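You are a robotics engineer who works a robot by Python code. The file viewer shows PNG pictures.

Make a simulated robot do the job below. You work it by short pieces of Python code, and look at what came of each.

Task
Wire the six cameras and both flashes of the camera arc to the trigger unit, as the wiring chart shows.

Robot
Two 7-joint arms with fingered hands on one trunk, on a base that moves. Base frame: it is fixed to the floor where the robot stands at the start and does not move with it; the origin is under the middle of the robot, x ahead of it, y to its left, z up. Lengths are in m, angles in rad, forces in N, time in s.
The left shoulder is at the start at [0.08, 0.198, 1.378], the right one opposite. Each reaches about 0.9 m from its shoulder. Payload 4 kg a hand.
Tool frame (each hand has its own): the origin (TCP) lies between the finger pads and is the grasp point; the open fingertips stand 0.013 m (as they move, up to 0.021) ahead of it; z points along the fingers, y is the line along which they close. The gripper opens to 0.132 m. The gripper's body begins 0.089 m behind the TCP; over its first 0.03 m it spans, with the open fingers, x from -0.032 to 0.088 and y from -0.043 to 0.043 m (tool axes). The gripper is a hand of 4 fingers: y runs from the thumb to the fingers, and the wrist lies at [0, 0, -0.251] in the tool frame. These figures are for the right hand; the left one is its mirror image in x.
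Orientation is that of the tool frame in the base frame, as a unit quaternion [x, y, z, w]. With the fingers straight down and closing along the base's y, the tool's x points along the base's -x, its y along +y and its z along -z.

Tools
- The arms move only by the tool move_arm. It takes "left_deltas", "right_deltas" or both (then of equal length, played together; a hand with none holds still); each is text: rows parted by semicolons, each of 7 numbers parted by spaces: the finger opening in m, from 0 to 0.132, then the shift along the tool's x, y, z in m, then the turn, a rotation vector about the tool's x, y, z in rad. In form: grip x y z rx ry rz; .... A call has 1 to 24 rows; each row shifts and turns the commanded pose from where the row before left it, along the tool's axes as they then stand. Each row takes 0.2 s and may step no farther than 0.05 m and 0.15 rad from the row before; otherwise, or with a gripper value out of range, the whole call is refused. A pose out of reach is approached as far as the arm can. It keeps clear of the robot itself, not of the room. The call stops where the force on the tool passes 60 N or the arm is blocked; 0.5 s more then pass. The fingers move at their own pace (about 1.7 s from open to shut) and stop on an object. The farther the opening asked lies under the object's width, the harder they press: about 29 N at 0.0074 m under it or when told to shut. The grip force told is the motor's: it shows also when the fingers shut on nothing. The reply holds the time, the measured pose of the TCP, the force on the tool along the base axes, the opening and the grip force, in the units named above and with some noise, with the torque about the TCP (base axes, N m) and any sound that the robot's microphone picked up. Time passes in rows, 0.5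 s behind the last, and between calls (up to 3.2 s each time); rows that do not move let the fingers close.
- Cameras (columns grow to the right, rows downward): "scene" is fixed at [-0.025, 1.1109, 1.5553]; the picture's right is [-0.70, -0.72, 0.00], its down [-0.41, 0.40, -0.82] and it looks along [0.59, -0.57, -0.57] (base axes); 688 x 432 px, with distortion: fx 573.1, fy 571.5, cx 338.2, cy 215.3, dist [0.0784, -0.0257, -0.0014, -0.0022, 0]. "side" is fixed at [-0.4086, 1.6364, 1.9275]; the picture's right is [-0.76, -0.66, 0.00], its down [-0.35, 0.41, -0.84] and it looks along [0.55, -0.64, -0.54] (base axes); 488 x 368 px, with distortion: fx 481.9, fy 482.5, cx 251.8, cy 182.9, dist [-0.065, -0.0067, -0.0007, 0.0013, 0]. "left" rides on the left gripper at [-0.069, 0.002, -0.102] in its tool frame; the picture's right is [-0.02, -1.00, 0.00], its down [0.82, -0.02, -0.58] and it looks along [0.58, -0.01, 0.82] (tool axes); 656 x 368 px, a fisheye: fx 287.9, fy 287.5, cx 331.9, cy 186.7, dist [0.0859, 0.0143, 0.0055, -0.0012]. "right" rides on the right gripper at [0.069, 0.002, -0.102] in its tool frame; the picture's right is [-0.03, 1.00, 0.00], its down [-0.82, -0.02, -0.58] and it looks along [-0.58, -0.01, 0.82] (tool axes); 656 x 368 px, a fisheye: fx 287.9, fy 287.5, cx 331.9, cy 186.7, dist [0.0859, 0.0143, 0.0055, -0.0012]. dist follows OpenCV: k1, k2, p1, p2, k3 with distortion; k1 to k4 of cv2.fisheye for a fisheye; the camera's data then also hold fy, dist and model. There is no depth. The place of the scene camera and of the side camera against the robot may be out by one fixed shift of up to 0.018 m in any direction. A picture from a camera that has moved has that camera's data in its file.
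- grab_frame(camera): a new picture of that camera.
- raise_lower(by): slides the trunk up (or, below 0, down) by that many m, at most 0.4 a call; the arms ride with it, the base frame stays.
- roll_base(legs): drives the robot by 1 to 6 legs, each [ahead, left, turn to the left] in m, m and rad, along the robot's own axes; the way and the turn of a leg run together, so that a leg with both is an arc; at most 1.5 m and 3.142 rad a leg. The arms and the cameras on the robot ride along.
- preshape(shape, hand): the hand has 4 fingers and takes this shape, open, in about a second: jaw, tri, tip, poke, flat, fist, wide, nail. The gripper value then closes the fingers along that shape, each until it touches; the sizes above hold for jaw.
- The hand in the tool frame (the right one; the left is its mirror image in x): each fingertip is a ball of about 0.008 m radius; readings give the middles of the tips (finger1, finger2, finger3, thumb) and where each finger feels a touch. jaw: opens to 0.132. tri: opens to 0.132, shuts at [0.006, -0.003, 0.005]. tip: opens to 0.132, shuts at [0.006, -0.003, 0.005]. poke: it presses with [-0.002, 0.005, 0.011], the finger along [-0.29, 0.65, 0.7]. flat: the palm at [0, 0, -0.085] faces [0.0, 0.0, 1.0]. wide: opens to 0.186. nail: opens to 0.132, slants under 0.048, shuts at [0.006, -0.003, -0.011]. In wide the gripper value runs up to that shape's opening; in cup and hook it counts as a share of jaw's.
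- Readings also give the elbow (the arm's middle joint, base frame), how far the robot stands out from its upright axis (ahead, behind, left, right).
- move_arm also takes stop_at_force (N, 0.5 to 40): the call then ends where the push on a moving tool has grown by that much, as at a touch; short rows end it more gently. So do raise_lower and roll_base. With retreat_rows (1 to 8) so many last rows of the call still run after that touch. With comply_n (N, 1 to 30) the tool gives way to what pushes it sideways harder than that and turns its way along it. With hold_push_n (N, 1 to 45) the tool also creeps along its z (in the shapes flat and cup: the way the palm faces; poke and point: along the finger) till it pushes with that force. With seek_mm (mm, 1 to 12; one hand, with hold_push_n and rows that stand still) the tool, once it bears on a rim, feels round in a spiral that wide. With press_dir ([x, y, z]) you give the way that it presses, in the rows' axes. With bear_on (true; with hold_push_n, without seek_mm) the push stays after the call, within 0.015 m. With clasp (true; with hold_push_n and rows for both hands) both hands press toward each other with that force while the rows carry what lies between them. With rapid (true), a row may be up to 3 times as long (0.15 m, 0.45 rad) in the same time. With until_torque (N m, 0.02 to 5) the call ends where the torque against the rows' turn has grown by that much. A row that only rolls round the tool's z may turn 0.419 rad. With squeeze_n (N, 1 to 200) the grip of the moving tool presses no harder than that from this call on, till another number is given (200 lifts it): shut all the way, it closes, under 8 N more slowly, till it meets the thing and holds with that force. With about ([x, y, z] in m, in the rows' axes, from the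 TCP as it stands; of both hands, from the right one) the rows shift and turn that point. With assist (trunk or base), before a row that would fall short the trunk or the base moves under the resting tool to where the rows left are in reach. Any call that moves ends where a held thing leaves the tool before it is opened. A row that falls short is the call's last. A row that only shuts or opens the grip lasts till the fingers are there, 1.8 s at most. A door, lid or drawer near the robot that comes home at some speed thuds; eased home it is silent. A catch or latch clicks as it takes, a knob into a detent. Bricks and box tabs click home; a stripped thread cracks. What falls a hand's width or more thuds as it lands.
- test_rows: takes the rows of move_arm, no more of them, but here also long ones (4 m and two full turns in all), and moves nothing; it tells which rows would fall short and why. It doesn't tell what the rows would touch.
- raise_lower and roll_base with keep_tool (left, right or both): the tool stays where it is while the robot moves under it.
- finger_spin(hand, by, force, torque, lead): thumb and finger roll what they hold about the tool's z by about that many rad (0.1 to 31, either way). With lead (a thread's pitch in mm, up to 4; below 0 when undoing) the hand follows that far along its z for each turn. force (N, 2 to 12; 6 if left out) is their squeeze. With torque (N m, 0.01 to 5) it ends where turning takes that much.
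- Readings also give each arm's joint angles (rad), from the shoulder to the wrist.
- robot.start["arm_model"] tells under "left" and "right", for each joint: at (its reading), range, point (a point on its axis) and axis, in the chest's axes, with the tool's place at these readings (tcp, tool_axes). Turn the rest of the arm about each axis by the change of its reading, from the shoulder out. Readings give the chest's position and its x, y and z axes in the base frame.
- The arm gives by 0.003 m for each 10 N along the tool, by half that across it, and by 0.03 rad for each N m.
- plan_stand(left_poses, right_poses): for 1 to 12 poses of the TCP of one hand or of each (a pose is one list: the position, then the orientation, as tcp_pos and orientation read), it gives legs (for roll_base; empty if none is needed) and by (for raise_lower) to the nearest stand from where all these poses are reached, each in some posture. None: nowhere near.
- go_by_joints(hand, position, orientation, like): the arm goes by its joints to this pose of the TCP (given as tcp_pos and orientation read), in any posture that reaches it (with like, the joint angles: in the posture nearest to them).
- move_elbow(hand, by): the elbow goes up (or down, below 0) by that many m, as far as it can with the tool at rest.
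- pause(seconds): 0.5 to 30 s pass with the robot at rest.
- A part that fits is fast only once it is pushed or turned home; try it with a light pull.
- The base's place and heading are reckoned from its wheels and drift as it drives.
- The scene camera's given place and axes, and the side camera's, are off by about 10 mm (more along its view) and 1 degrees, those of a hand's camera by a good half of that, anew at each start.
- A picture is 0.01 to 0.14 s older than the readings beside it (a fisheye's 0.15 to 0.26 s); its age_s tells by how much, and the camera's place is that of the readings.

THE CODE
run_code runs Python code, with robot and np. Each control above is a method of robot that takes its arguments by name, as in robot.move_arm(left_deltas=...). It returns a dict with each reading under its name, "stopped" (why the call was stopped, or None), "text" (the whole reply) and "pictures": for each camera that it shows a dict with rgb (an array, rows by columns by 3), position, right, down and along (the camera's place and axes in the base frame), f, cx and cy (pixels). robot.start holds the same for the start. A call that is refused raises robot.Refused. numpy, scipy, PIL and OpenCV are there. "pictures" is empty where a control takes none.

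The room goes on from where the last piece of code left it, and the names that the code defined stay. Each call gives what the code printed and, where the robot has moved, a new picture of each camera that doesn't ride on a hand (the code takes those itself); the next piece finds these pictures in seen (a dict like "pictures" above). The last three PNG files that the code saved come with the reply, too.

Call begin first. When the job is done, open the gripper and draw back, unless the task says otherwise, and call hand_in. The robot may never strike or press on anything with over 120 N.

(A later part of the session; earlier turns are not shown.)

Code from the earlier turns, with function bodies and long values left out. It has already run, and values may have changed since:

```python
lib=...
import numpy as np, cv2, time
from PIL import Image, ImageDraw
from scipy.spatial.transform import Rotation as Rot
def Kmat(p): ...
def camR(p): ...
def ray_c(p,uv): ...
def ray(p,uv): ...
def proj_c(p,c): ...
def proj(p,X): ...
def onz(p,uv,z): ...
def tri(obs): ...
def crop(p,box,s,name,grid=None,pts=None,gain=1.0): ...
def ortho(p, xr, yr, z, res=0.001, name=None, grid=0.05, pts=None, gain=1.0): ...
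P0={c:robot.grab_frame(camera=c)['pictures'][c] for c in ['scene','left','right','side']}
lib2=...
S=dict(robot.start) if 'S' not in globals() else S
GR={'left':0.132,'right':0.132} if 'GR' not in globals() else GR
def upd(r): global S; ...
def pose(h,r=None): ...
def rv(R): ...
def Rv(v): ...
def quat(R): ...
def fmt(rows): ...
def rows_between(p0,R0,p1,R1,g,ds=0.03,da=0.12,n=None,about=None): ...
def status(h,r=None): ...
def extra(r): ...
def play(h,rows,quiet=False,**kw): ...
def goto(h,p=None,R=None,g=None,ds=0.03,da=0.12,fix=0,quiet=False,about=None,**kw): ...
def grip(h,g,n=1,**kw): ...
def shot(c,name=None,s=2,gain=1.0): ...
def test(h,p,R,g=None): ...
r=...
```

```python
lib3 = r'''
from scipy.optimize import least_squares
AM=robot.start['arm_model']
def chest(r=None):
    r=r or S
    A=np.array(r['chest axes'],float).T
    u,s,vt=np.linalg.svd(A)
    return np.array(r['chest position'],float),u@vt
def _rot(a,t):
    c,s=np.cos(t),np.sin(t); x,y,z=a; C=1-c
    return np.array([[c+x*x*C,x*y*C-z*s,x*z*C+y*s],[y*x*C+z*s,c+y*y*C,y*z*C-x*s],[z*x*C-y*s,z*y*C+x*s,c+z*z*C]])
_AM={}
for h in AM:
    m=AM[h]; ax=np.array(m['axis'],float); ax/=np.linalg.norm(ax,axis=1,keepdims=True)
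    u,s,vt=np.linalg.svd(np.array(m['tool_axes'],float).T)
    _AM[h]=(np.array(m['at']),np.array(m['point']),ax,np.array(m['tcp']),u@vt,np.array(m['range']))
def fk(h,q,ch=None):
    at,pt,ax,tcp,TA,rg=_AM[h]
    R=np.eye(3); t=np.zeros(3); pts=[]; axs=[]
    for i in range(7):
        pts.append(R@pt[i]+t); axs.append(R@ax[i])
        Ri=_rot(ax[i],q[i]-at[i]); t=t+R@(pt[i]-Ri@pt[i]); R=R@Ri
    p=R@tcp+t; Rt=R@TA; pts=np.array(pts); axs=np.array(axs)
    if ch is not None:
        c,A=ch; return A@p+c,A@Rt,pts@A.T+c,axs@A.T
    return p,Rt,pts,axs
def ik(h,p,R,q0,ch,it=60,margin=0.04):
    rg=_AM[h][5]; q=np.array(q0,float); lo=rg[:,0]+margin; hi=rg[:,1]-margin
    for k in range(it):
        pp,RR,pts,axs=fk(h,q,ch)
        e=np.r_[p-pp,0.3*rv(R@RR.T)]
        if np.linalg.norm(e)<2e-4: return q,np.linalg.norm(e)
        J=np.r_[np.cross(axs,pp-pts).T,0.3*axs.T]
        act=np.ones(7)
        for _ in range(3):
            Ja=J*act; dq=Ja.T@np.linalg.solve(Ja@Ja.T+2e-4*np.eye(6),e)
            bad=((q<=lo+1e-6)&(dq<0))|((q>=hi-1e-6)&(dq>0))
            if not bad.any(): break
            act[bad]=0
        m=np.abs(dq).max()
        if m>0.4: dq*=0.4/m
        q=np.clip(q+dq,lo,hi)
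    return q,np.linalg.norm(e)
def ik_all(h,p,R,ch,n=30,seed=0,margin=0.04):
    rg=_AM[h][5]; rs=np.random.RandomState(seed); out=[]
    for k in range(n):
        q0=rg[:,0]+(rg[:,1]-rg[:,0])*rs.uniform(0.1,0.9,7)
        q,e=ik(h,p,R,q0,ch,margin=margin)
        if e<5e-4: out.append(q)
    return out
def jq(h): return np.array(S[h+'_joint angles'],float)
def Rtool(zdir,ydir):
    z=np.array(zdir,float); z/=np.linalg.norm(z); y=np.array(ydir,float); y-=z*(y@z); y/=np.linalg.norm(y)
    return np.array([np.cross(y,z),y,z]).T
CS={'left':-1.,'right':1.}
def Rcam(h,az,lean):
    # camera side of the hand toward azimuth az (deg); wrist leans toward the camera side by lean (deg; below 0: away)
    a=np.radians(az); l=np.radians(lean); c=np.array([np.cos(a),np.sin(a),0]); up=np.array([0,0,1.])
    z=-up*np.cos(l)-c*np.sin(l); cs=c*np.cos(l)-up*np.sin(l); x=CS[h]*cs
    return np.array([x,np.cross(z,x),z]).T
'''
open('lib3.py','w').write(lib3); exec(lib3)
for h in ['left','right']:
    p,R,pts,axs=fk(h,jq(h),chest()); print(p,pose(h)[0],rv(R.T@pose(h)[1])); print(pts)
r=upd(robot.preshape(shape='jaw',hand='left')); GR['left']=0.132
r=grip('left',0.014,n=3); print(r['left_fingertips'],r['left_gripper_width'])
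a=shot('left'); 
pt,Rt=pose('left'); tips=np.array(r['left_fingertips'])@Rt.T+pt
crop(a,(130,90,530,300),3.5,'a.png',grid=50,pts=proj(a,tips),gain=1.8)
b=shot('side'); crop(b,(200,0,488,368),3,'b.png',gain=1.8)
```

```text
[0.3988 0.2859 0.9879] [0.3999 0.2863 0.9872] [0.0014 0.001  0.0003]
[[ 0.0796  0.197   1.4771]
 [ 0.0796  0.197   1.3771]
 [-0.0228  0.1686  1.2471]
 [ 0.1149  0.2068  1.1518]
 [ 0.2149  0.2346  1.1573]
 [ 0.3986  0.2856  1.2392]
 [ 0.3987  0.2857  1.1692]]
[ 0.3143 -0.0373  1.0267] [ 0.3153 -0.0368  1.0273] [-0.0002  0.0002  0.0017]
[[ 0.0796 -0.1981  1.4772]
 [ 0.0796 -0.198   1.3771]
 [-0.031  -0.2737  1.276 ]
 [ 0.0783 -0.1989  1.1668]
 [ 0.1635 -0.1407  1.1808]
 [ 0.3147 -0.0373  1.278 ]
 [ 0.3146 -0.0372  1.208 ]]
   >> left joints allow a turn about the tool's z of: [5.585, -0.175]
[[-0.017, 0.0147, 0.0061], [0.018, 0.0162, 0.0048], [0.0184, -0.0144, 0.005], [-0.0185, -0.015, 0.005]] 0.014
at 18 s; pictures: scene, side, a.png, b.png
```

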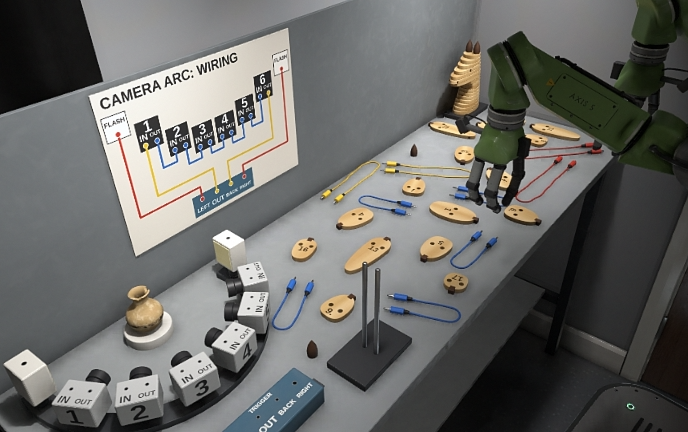

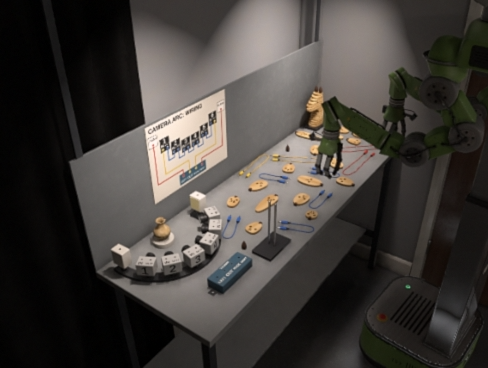

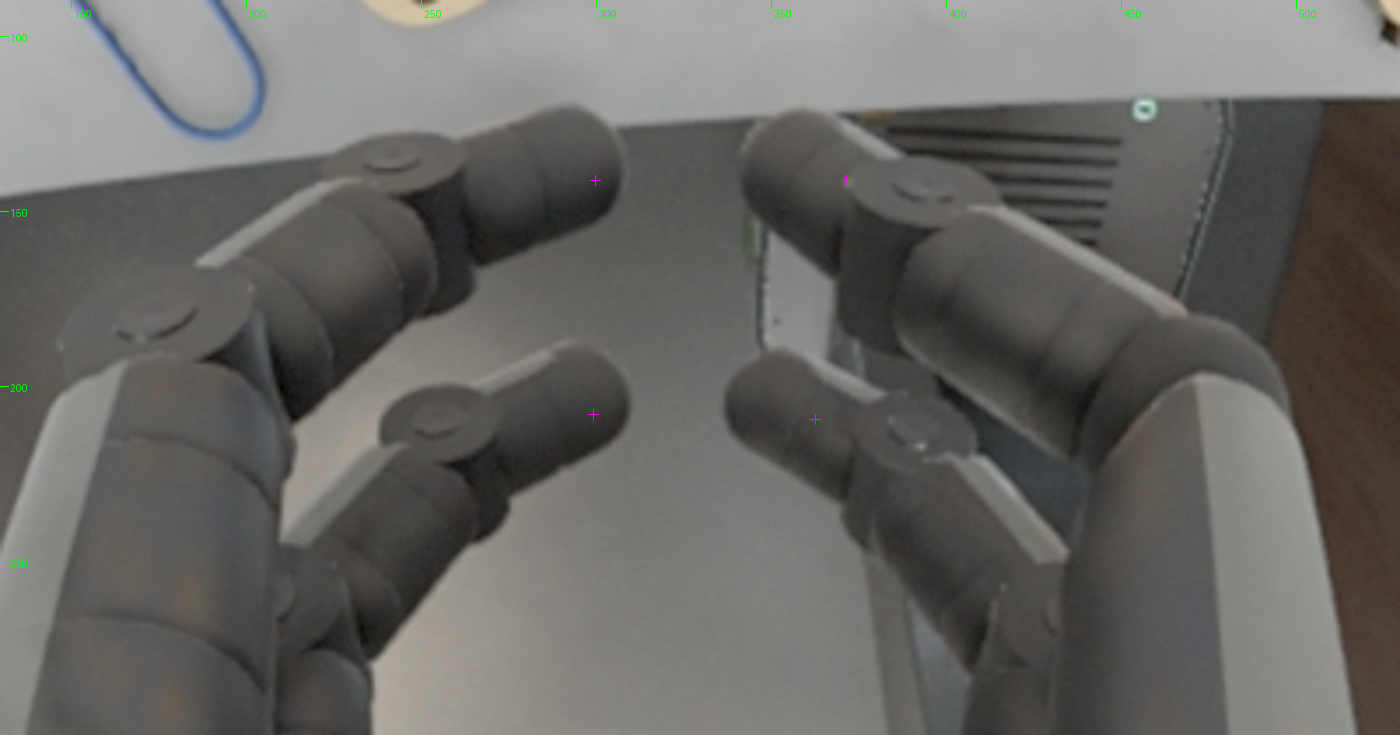

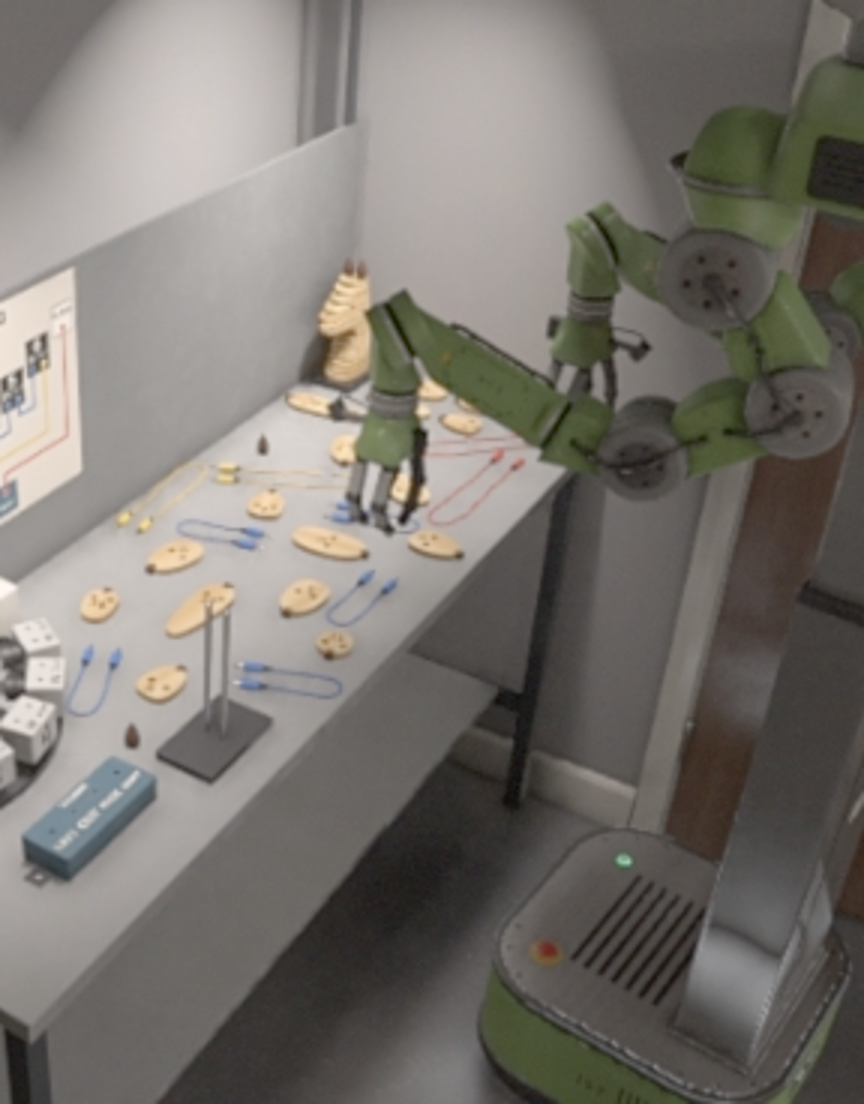

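```python
lib4 = r'''
def Rz(a): return np.array([[np.cos(a),-np.sin(a),0],[np.sin(a),np.cos(a),0],[0,0,1.]])
if 'OD' not in globals(): OD={'th':np.radians(-6.0),'t':np.zeros(3)}
if 'HE' not in globals(): HE={'left':np.zeros(6),'right':np.zeros(6)}
def toW(p): return Rz(OD['th'])@np.array(p,float)+OD['t']
def toO(p): return Rz(-OD['th'])@(np.array(p,float)-OD['t'])
def pose(h,r=None):
    r=r or S
    return toW(r[h+'_tcp_pos']), Rz(OD['th'])@Rot.from_quat(r[h+'_orientation']).as_matrix()
def chest(r=None):
    r=r or S
    u,s,vt=np.linalg.svd(np.array(r['chest axes'],float).T)
    return toW(r['chest position']),Rz(OD['th'])@u@vt
def force(h,r=None,mean=False):
    r=r or S
    return Rz(OD['th'])@np.array(r[h+('_mean force' if mean else '_wrist_force')],float)
def base():
    b=S['robot x, y, heading']; p=toW([b[0],b[1],0]); return np.array([p[0],p[1],b[2]+OD['th']])
def cal(p):
    raw=p['raw']; c=p['cam']; Z=Rz(OD['th'])
    pos=toW(raw[0]); R=Z@raw[1]
    if c in HE:
        pos=pos+R@HE[c][:3]; R=R@Rv(HE[c][3:6])
    q=dict(p); q['position']=pos; q['right'],q['down'],q['along']=R.T
    return q
def wrap(p,c):
    p=dict(p); u,s,vt=np.linalg.svd(camR(p)); p['raw']=(np.array(p['position']),u@vt); p['cam']=c
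    if c in HE: p['tcp']=(np.array(S[c+'_tcp_pos']),Rot.from_quat(S[c+'_orientation']).as_matrix())
    return p
def shot(c,name=None,s=2,gain=1.0,n=1):
    ps=[robot.grab_frame(camera=c)['pictures'][c] for i in range(n)]
    p=dict(ps[-1])
    if n>1:
        p['rgb']=np.round(np.mean([q['rgb'].astype(float) for q in ps],0)).astype(np.uint8)
        for k in ['position','right','down','along']: p[k]=np.mean([q[k] for q in ps],0)
    p=wrap(p,c)
    if c in HE: p=cal(p)
    if name:
        H,W=p['rgb'].shape[:2]; crop(p,(0,0,W,H),s,name,grid=50,gain=gain)
    return p
def byj(h,p,R,like=None):
    kw={} if like is None else {'like':[float(v) for v in like]}
    r=upd(robot.go_by_joints(hand=h,position=[float(v) for v in toO(p)],orientation=quat(Rz(-OD['th'])@R),**kw)); extra(r)
    p0,R0=pose(h); print(h,'byj err',(p0-p).round(4),'ang %.3f'%np.linalg.norm(rv(R0.T@R)),'q',jq(h),r['stopped'])
    return r
def drive(x,y,th=0.0,**kw):
    b=base(); d=Rz(-b[2])@np.array([x-b[0],y-b[1],0]); dt=th-b[2]
    # arc leg: chord is turned by dt/2
    d=Rz(-dt/2)@d
    r=upd(robot.roll_base(legs=[[float(d[0]),float(d[1]),float(dt)]],**kw)); extra(r)
    print('base',base(),r['stopped']); return r
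def extra(r):
    known=('t:','left_','right_','trunk','robot x','stands','chest','left joints','right joints')
    for l in r['text'].split('\n'):
        if l.strip() and not l.startswith(known): print('   >>',l)
'''
open('lib4.py','w').write(lib4); exec(lib4)
ps=[robot.grab_frame(camera='left') for i in range(4)]
for q in ps: print(q['taken'],q['pictures']['left']['position'],q['pictures']['left']['along'],np.abs(q['pictures']['left']['rgb'].astype(int)-ps[0]['pictures']['left']['rgb']).mean())
print(ps[0]['text'])
for i in range(3):
    r=upd(robot.pause(seconds=0.5)); print(r['left_tcp_pos'],r['left_orientation'],r['left_joint angles'])
print(pose('left')[0],pose('right')[0],base())
goto('left',[0.45,0.25,1.08],g=0.10)
goto('right',[0.42,-0.15,1.08],g=0.10)
goto('left',None,Rcam('left',-90,0))
goto('left',None,Rcam('left',-180,0))
goto('right',None,Rcam('right',180,0))
print(jq('left'),jq('right'))
a=shot('left','a.png'); b=shot('right','b.png')
```

```text
[0.4705 0.2887 1.0889] [-0.5793 -0.0128 -0.8151] 0.0
 [0.4705 0.2887 1.0889] [-0.5793 -0.0128 -0.8151] 2.0684663860904915
 [0.4705 0.2887 1.0889] [-0.5793 -0.0128 -0.8151] 2.849278676210675
 [0.4705 0.2887 1.0889] [-0.5793 -0.0128 -0.8151] 2.3749185334924
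taken
[0.3999, 0.2863, 0.9872] [0.0, 1.0, 0.0, 0.0] [0.271, -0.686, 1.457, 1.206, 1.066, -2.604, 2.367]
[0.3999, 0.2863, 0.9872] [0.0, 1.0, 0.0, 0.0] [0.271, -0.686, 1.457, 1.206, 1.066, -2.604, 2.367]
[0.3999, 0.2863, 0.9872] [0.0, 1.0, 0.0, 0.0] [0.271, -0.686, 1.457, 1.206, 1.066, -2.604, 2.367]
[0.4276 0.2429 0.9872] [ 0.3097 -0.0696  1.0273] [-0.0033  0.002  -0.1087]
   >> left hand out of reach, approached as far as the arm can: row 3 (row 3: joint 3, 6 at its end (1 is at the shoulder); short by 0.011 m and 0.0 rad)
left err [-0.0058 -0.0015 -0.0334] ang 0.000 F [0.7, 0.5, -0.3] w 0.0923
   >> right hand out of reach, approached as far as the arm can: row 2 (row 2: joint 3, 6 at its end (1 is at the shoulder); short by 0.02 m and 0.0 rad)
right err [-0.0803  0.0588 -0.0412] ang 0.009 F [-0.1, -0.2, -0.4] w 0.0998
left err [-0.0031 -0.0007 -0.0005] ang 0.004 F [-0.6, 0.1, 0.9] w 0.1001
left err [ 0.0016 -0.0005 -0.0011] ang 0.007 F [0.2, -0.1, 0.9] w 0.1001
right err [ 0.0005 -0.0015 -0.0012] ang 0.009 F [-0.2, -0.1, -0.8] w 0.099
[ 0.276 -0.642  1.63   1.084  1.314 -2.88  -0.429] [-0.492 -0.887  1.663  1.279  1.883  2.817  0.702]
at 29 s; pictures: scene, side, a.png, b.png
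```

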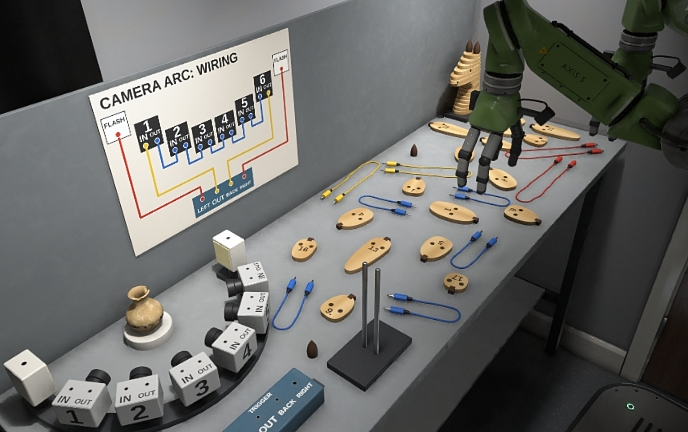

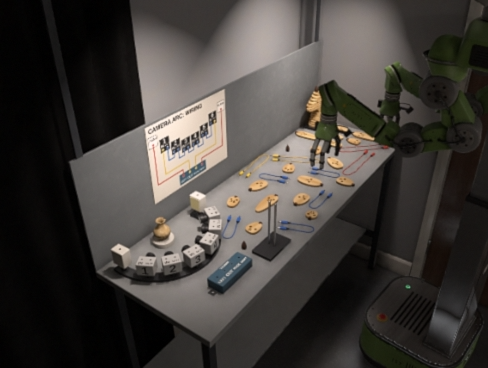

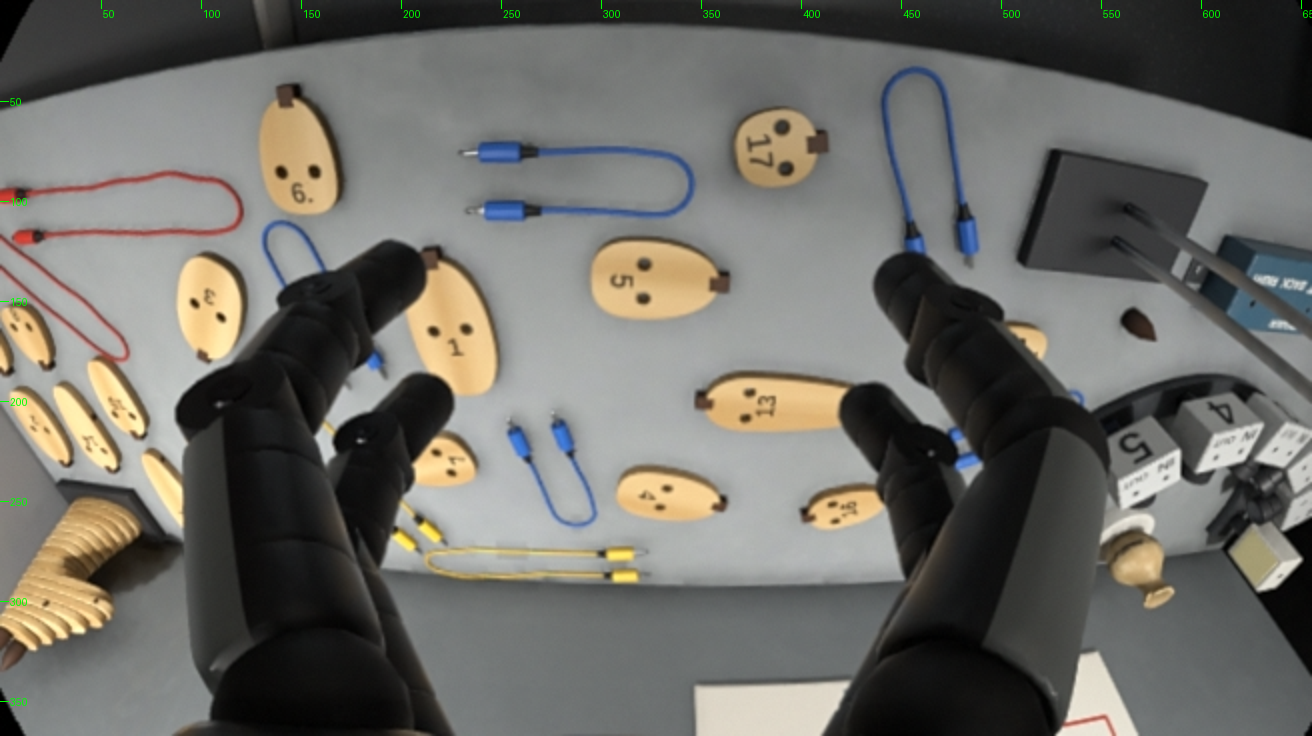

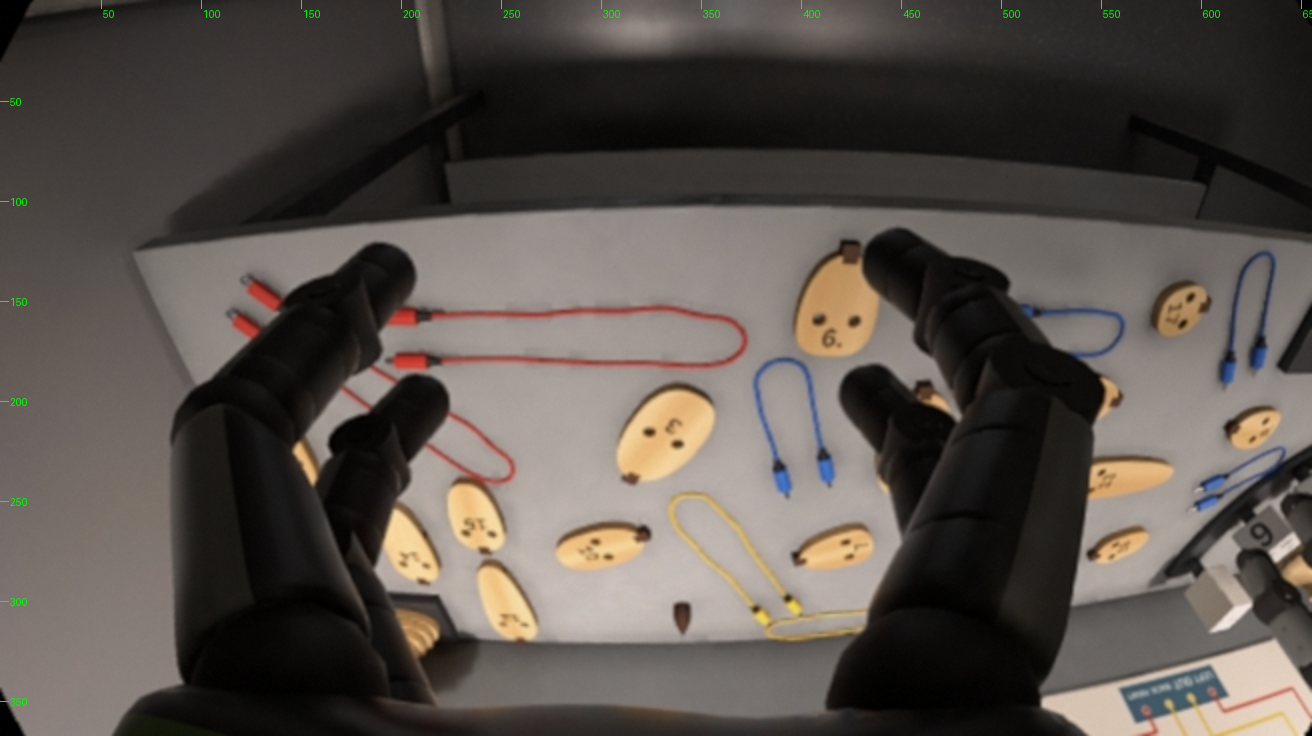

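```python
h='left'
at,pt,ax,tcp,TA,rg=_AM[h]
# wrist: angle between forearm axis and tool z as function of q6
for q6 in [0,0.5,1,1.5,2,2.5,2.8]:
    q=at.copy(); q[5]=q6; p,R,pts,axs=fk(h,q); print(q6,np.degrees(np.arccos(-axs[4]@R[:,2])).round(1), (p-R[:,2]*0.251-pts[5]).round(4))
# planar reach
import itertools
qs=np.array(list(itertools.product(np.linspace(*rg[1],70),np.linspace(*rg[2],45),np.linspace(*rg[3],55))))
q=at.copy(); q[0]=0; p,R,pts,axs=fk(h,q)
def c2(v): return v[0]+1j*v[2]
l1=c2(pts[2]-pts[1]); l2=c2(pts[3]-pts[2]); l3=c2(pts[5]-pts[3]); fa=c2(-axs[4])
print(abs(l1),abs(l2),abs(l3),np.degrees(np.angle([l1,l2,l3,fa])),axs[1])
a1=qs[:,0]-at[1]; a2=a1+qs[:,1]-at[2]; a3=a2+qs[:,2]-at[3]
W=l1*np.exp(1j*a1)+l2*np.exp(1j*a2)+l3*np.exp(1j*a3); el=np.degrees(np.angle(fa*np.exp(1j*a3)))
print('forearm elevation range for wrist (r, dz from shoulder)')
for dz in np.arange(0.2,-0.45,-0.05):
    s='%5.2f '%dz
    for rr in np.arange(0.2,0.7,0.05):
        m=np.abs(W-(rr+1j*dz))<0.012
        s+=('%4d..%-4d'%(el[m].min(),el[m].max()) if m.any() else '    --    ')
    print(s)
print('      '+''.join('   %.2f   '%r for r in np.arange(0.2,0.7,0.05)))
```

```text
0 0.0 [0.0002 0.0001 0.0001]
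0.5 24.7 [0.0002 0.0002 0.0001]
1 49.1 [0.0001 0.0003 0.0001]
1.5 72.4 [-0.      0.0003  0.    ]
2 93.6 [-0.0001  0.0003 -0.0001]
2.5 110.5 [-0.0001  0.0002 -0.0002]
2.8 117.2 [-0.0001  0.0001 -0.0003]
0.1679308082881972 0.171765796321899 0.30715092291417384 [-128.7904  -33.6626   16.5085   23.2436] [-0.0001 -1.     -0.0004]
forearm elevation range for wrist (r, dz from shoulder)
 0.20   90..122   82..111   74..103   63..92    53..84    45..73    40..65    34..55    12..41      --    
 0.15   81..119   76..108   68..97    60..89    53..81    40..71    34..62    31..52    23..41      --    
 0.10   73..111   68..102   63..92    55..84    47..76    37..68    31..60    26..49    20..39    15..17  
 0.05   59..99    57..91    54..86    49..78    41..70    34..62    26..54    23..46    15..36     4..17  
 0.00   45..86    46..80    43..75    41..70    36..62    28..56    20..49    18..41    12..30    -1..14  
-0.05   37..72    35..69    35..67    33..61    28..56    20..48    15..43    12..35     7..25    -3..9   
-0.10   29..58    24..58    24..56    22..51    19..48    12..43     9..37     7..30     1..19    -4..1   
-0.15   21..44    16..47    16..45    14..42    11..40     4..35     1..29     1..22    -6..14      --    
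-0.20   12..33     7..34     5..34     6..32     1..29    -3..26    -3..21    -6..14   -23..3       --    
-0.25    2..23    -2..23    -2..23    -4..23    -9..21    -9..18    -9..13   -12..5    -25..-7      --    
-0.30   -8..12   -13..15   -12..15   -15..15   -17..13   -14..8    -17..5    -34..-4      --        --    
-0.35  -19..1    -23..4    -23..4    -25..5    -23..2    -23..0    -25..-5   -34..-18     --        --    
-0.40  -34..-6   -34..-3   -34..-3   -31..-3   -28..-5   -28..-10  -42..-18     --        --        --    
         0.20      0.25      0.30      0.35      0.40      0.45      0.50      0.55      0.60      0.65
at 29 s; pictures: none, as the robot has not moved
```

```python
r=upd(robot.raise_lower(by=0.04)); extra(r)
goto('left',[0.50,0.20,1.13],Rcam('left',180,25),g=0.13)
goto('right',[0.47,-0.20,1.13],Rcam('right',180,25),g=0.13)
print(jq('left'),jq('right'),S['left_elbow'],S['right_elbow'],S['stands out'])
a=shot('left'); b=shot('right')
ortho(a,(0.3,0.95),(-0.55,1.1),0.805,res=0.0012,name='o1.png',grid=0.1)
ortho(b,(0.3,0.95),(-0.55,1.1),0.805,res=0.0012,name='o2.png',grid=0.1)
```

```text
left err [-0.0016 -0.     -0.0004] ang 0.002 F [-0.2, 0.7, 0.4] w 0.1307
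right err [-0.0023  0.0016 -0.0006] ang 0.005 F [-1.1, 0.9, 0.1] w 0.1308
[ 0.147 -0.578  1.3    1.613  0.956 -2.436 -0.663] [-0.124 -0.515  1.269  1.59   2.182  2.459  0.63 ] [0.1269, 0.2042, 1.1751] [0.138, -0.1885, 1.1737] [0.524, 0.275, 0.337, 0.275]
at 34 s; pictures: scene, side, o1.png, o2.png
```

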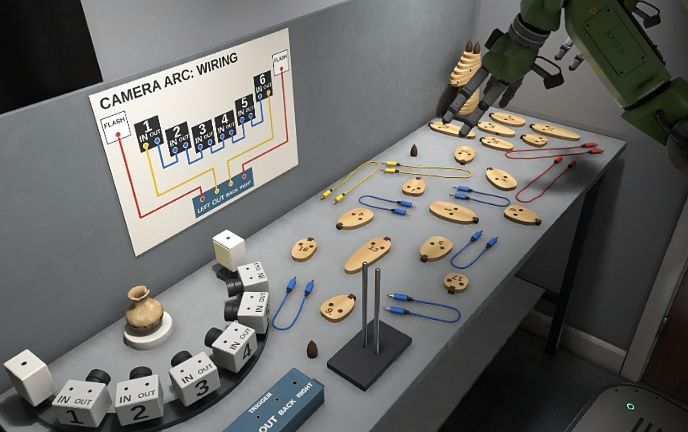

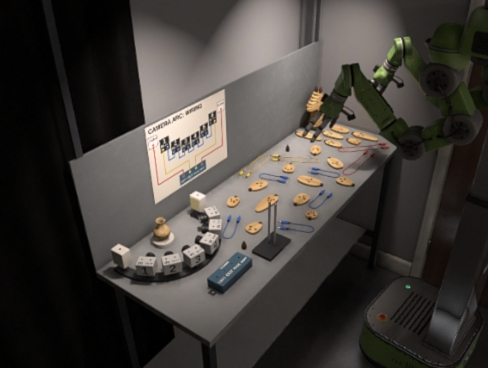

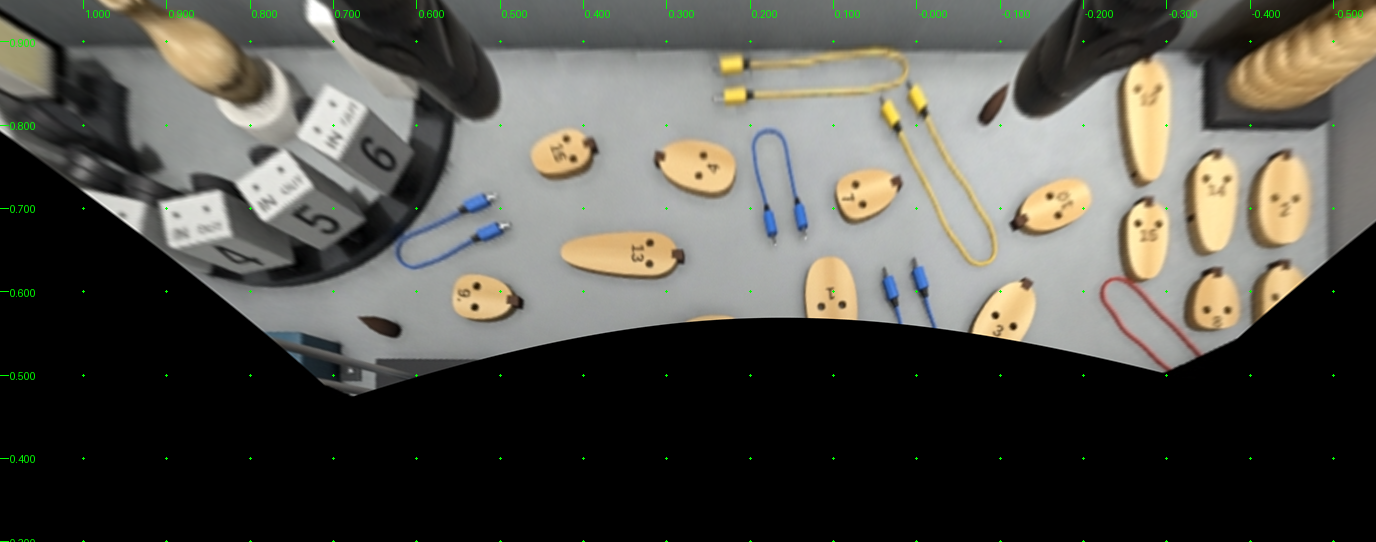

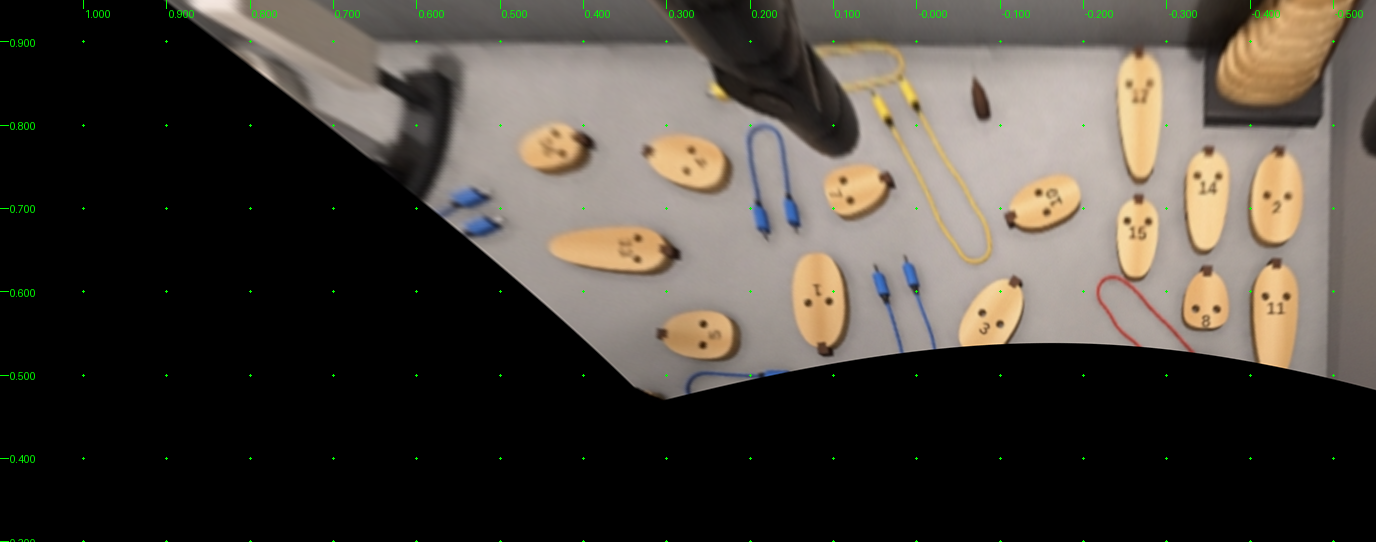

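```python
REF={'scene':shot('scene',n=4),'side':shot('side',n=4),'left':a,'right':b}
drive(0.02,0.0,0.0)
drive(0.05,0.74,0.0)
print(pose('left')[0],pose('right')[0])
a=shot('left','a.png'); b=shot('right','b.png')
```

```text
base [0.0217 0.0037 0.0033] None
base [0.0448 0.7318 0.0083] None
[0.5215 0.989  1.1285] [0.536  0.5872 1.1302]
at 40 s; pictures: scene, side, a.png, b.png
```

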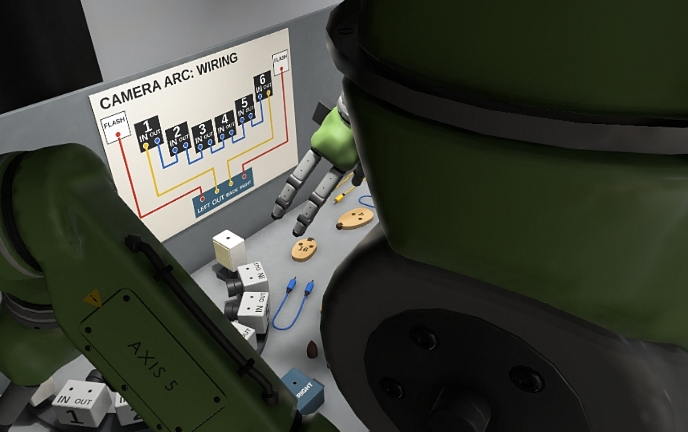

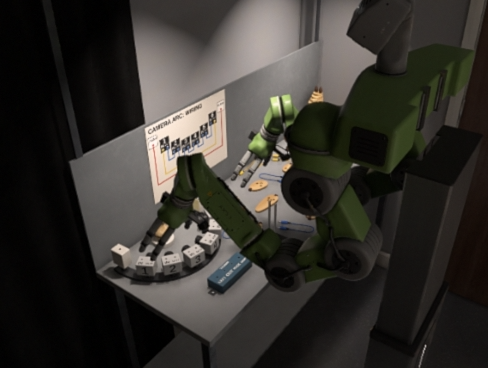

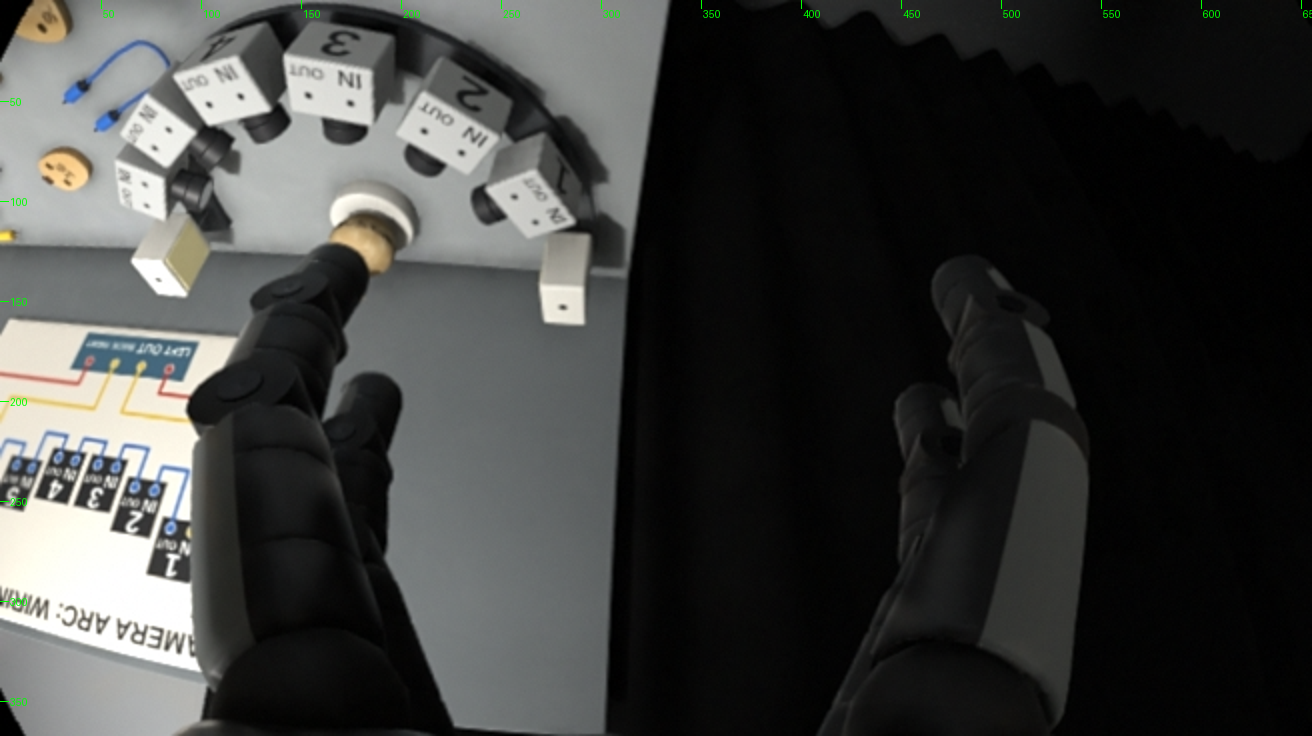

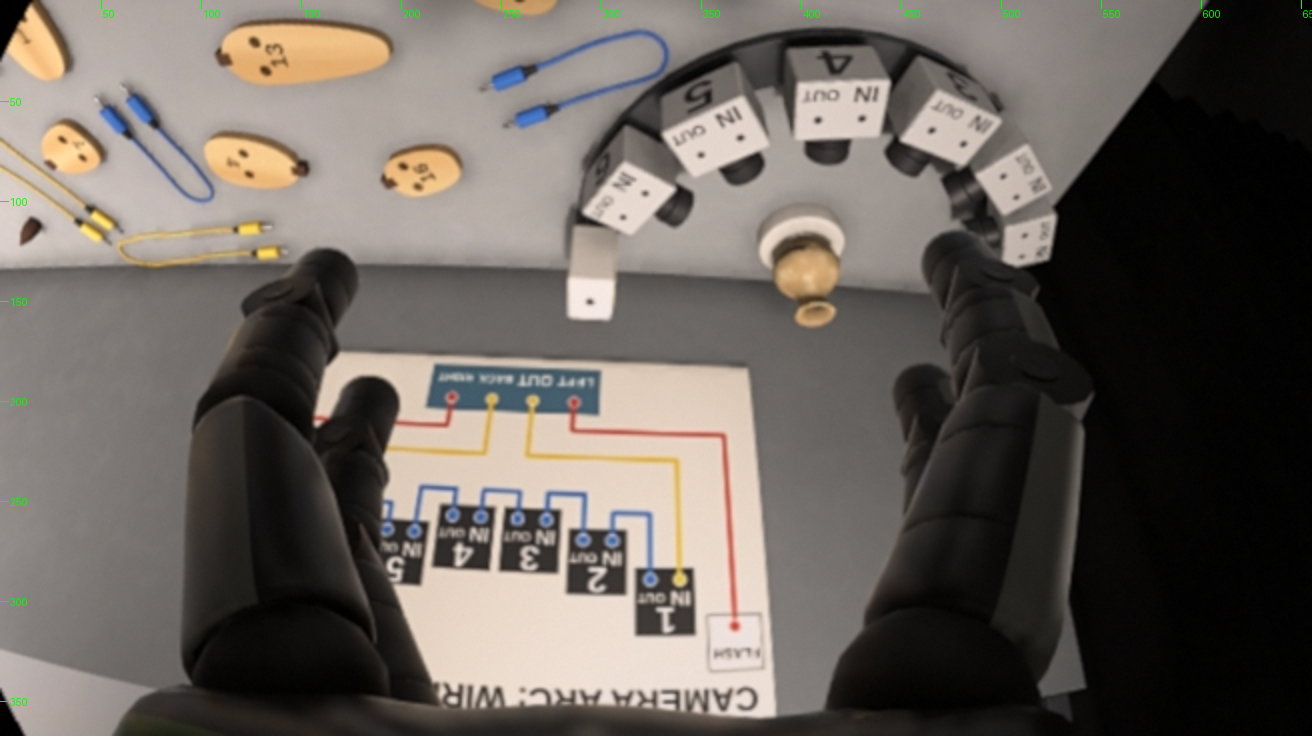

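```python
Lp={'1I':(535,222),'1O':(514,197),'2I':(461,153),'2O':(424,131),'3I':(350,103),'3O':(308,95),'4I':(240,96),'4O':(209,104),'5I':(170,130),'5O':(157,151),'6I':(148,188),'6O':(150,208),'FL':(563,307),'FR':(158,280)}
Rp={'1O':(1020,241),'2I':(1003,196),'2O':(995,176),'3I':(957,144),'3O':(931,130),'4I':(862,118),'4O':(818,120),'5I':(741,138),'5O':(701,154),'6I':(644,193),'6O':(623,216),'FR':(590,301)}
SK={}
for k in Rp:
    X,e=tri([(a,np.array(Lp[k])/2-.25),(b,np.array(Rp[k])/2-.25)]); SK[k]=X; print(k,X,e)
SK['1I']=onz(a,np.array(Lp['1I'])/2-.25,SK['2I'][2]); SK['FL']=onz(a,np.array(Lp['FL'])/2-.25,SK['FR'][2]); print(SK['1I'],SK['FL'])
CV=[a,b]
goto('left',[0.52,0.84,1.04],Rcam('left',180,0))
a=shot('left','a.png',n=3); CV.append(a)
ortho(a,(0.35,0.95),(0.4,1.1),0.805,res=0.0007,name='o1.png',grid=0.05)
```

```text
1O [0.7149 0.904  0.8876] [1.02, 0.89]
2I [0.6808 0.8676 0.8798] [0.59, 0.53]
2O [0.6602 0.8458 0.8839] [0.52, 0.46]
3I [0.6377 0.8001 0.886 ] [0.57, 0.54]
3O [0.6289 0.7743 0.8892] [0.93, 0.9]
4I [0.6282 0.7244 0.8898] [1.08, 1.1]
4O [0.6343 0.6969 0.8895] [0.93, 0.98]
5I [0.6555 0.6517 0.8888] [1.09, 1.2]
5O [0.6735 0.6284 0.8881] [1.98, 2.22]
6I [0.7132 0.5936 0.8864] [1.93, 2.2]
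6O [0.7376 0.5798 0.8857] [1.75, 1.99]
FR [0.8092 0.5562 0.9102] [0.86, 0.97]
[0.7453 0.9172 0.8798] [0.8121 0.9421 0.9102]
left err [-0.0001 -0.0006  0.0006] ang 0.006 F [0.2, 0.8, 0.3] w 0.1307
at 42 s; pictures: scene, side, a.png, o1.png
```

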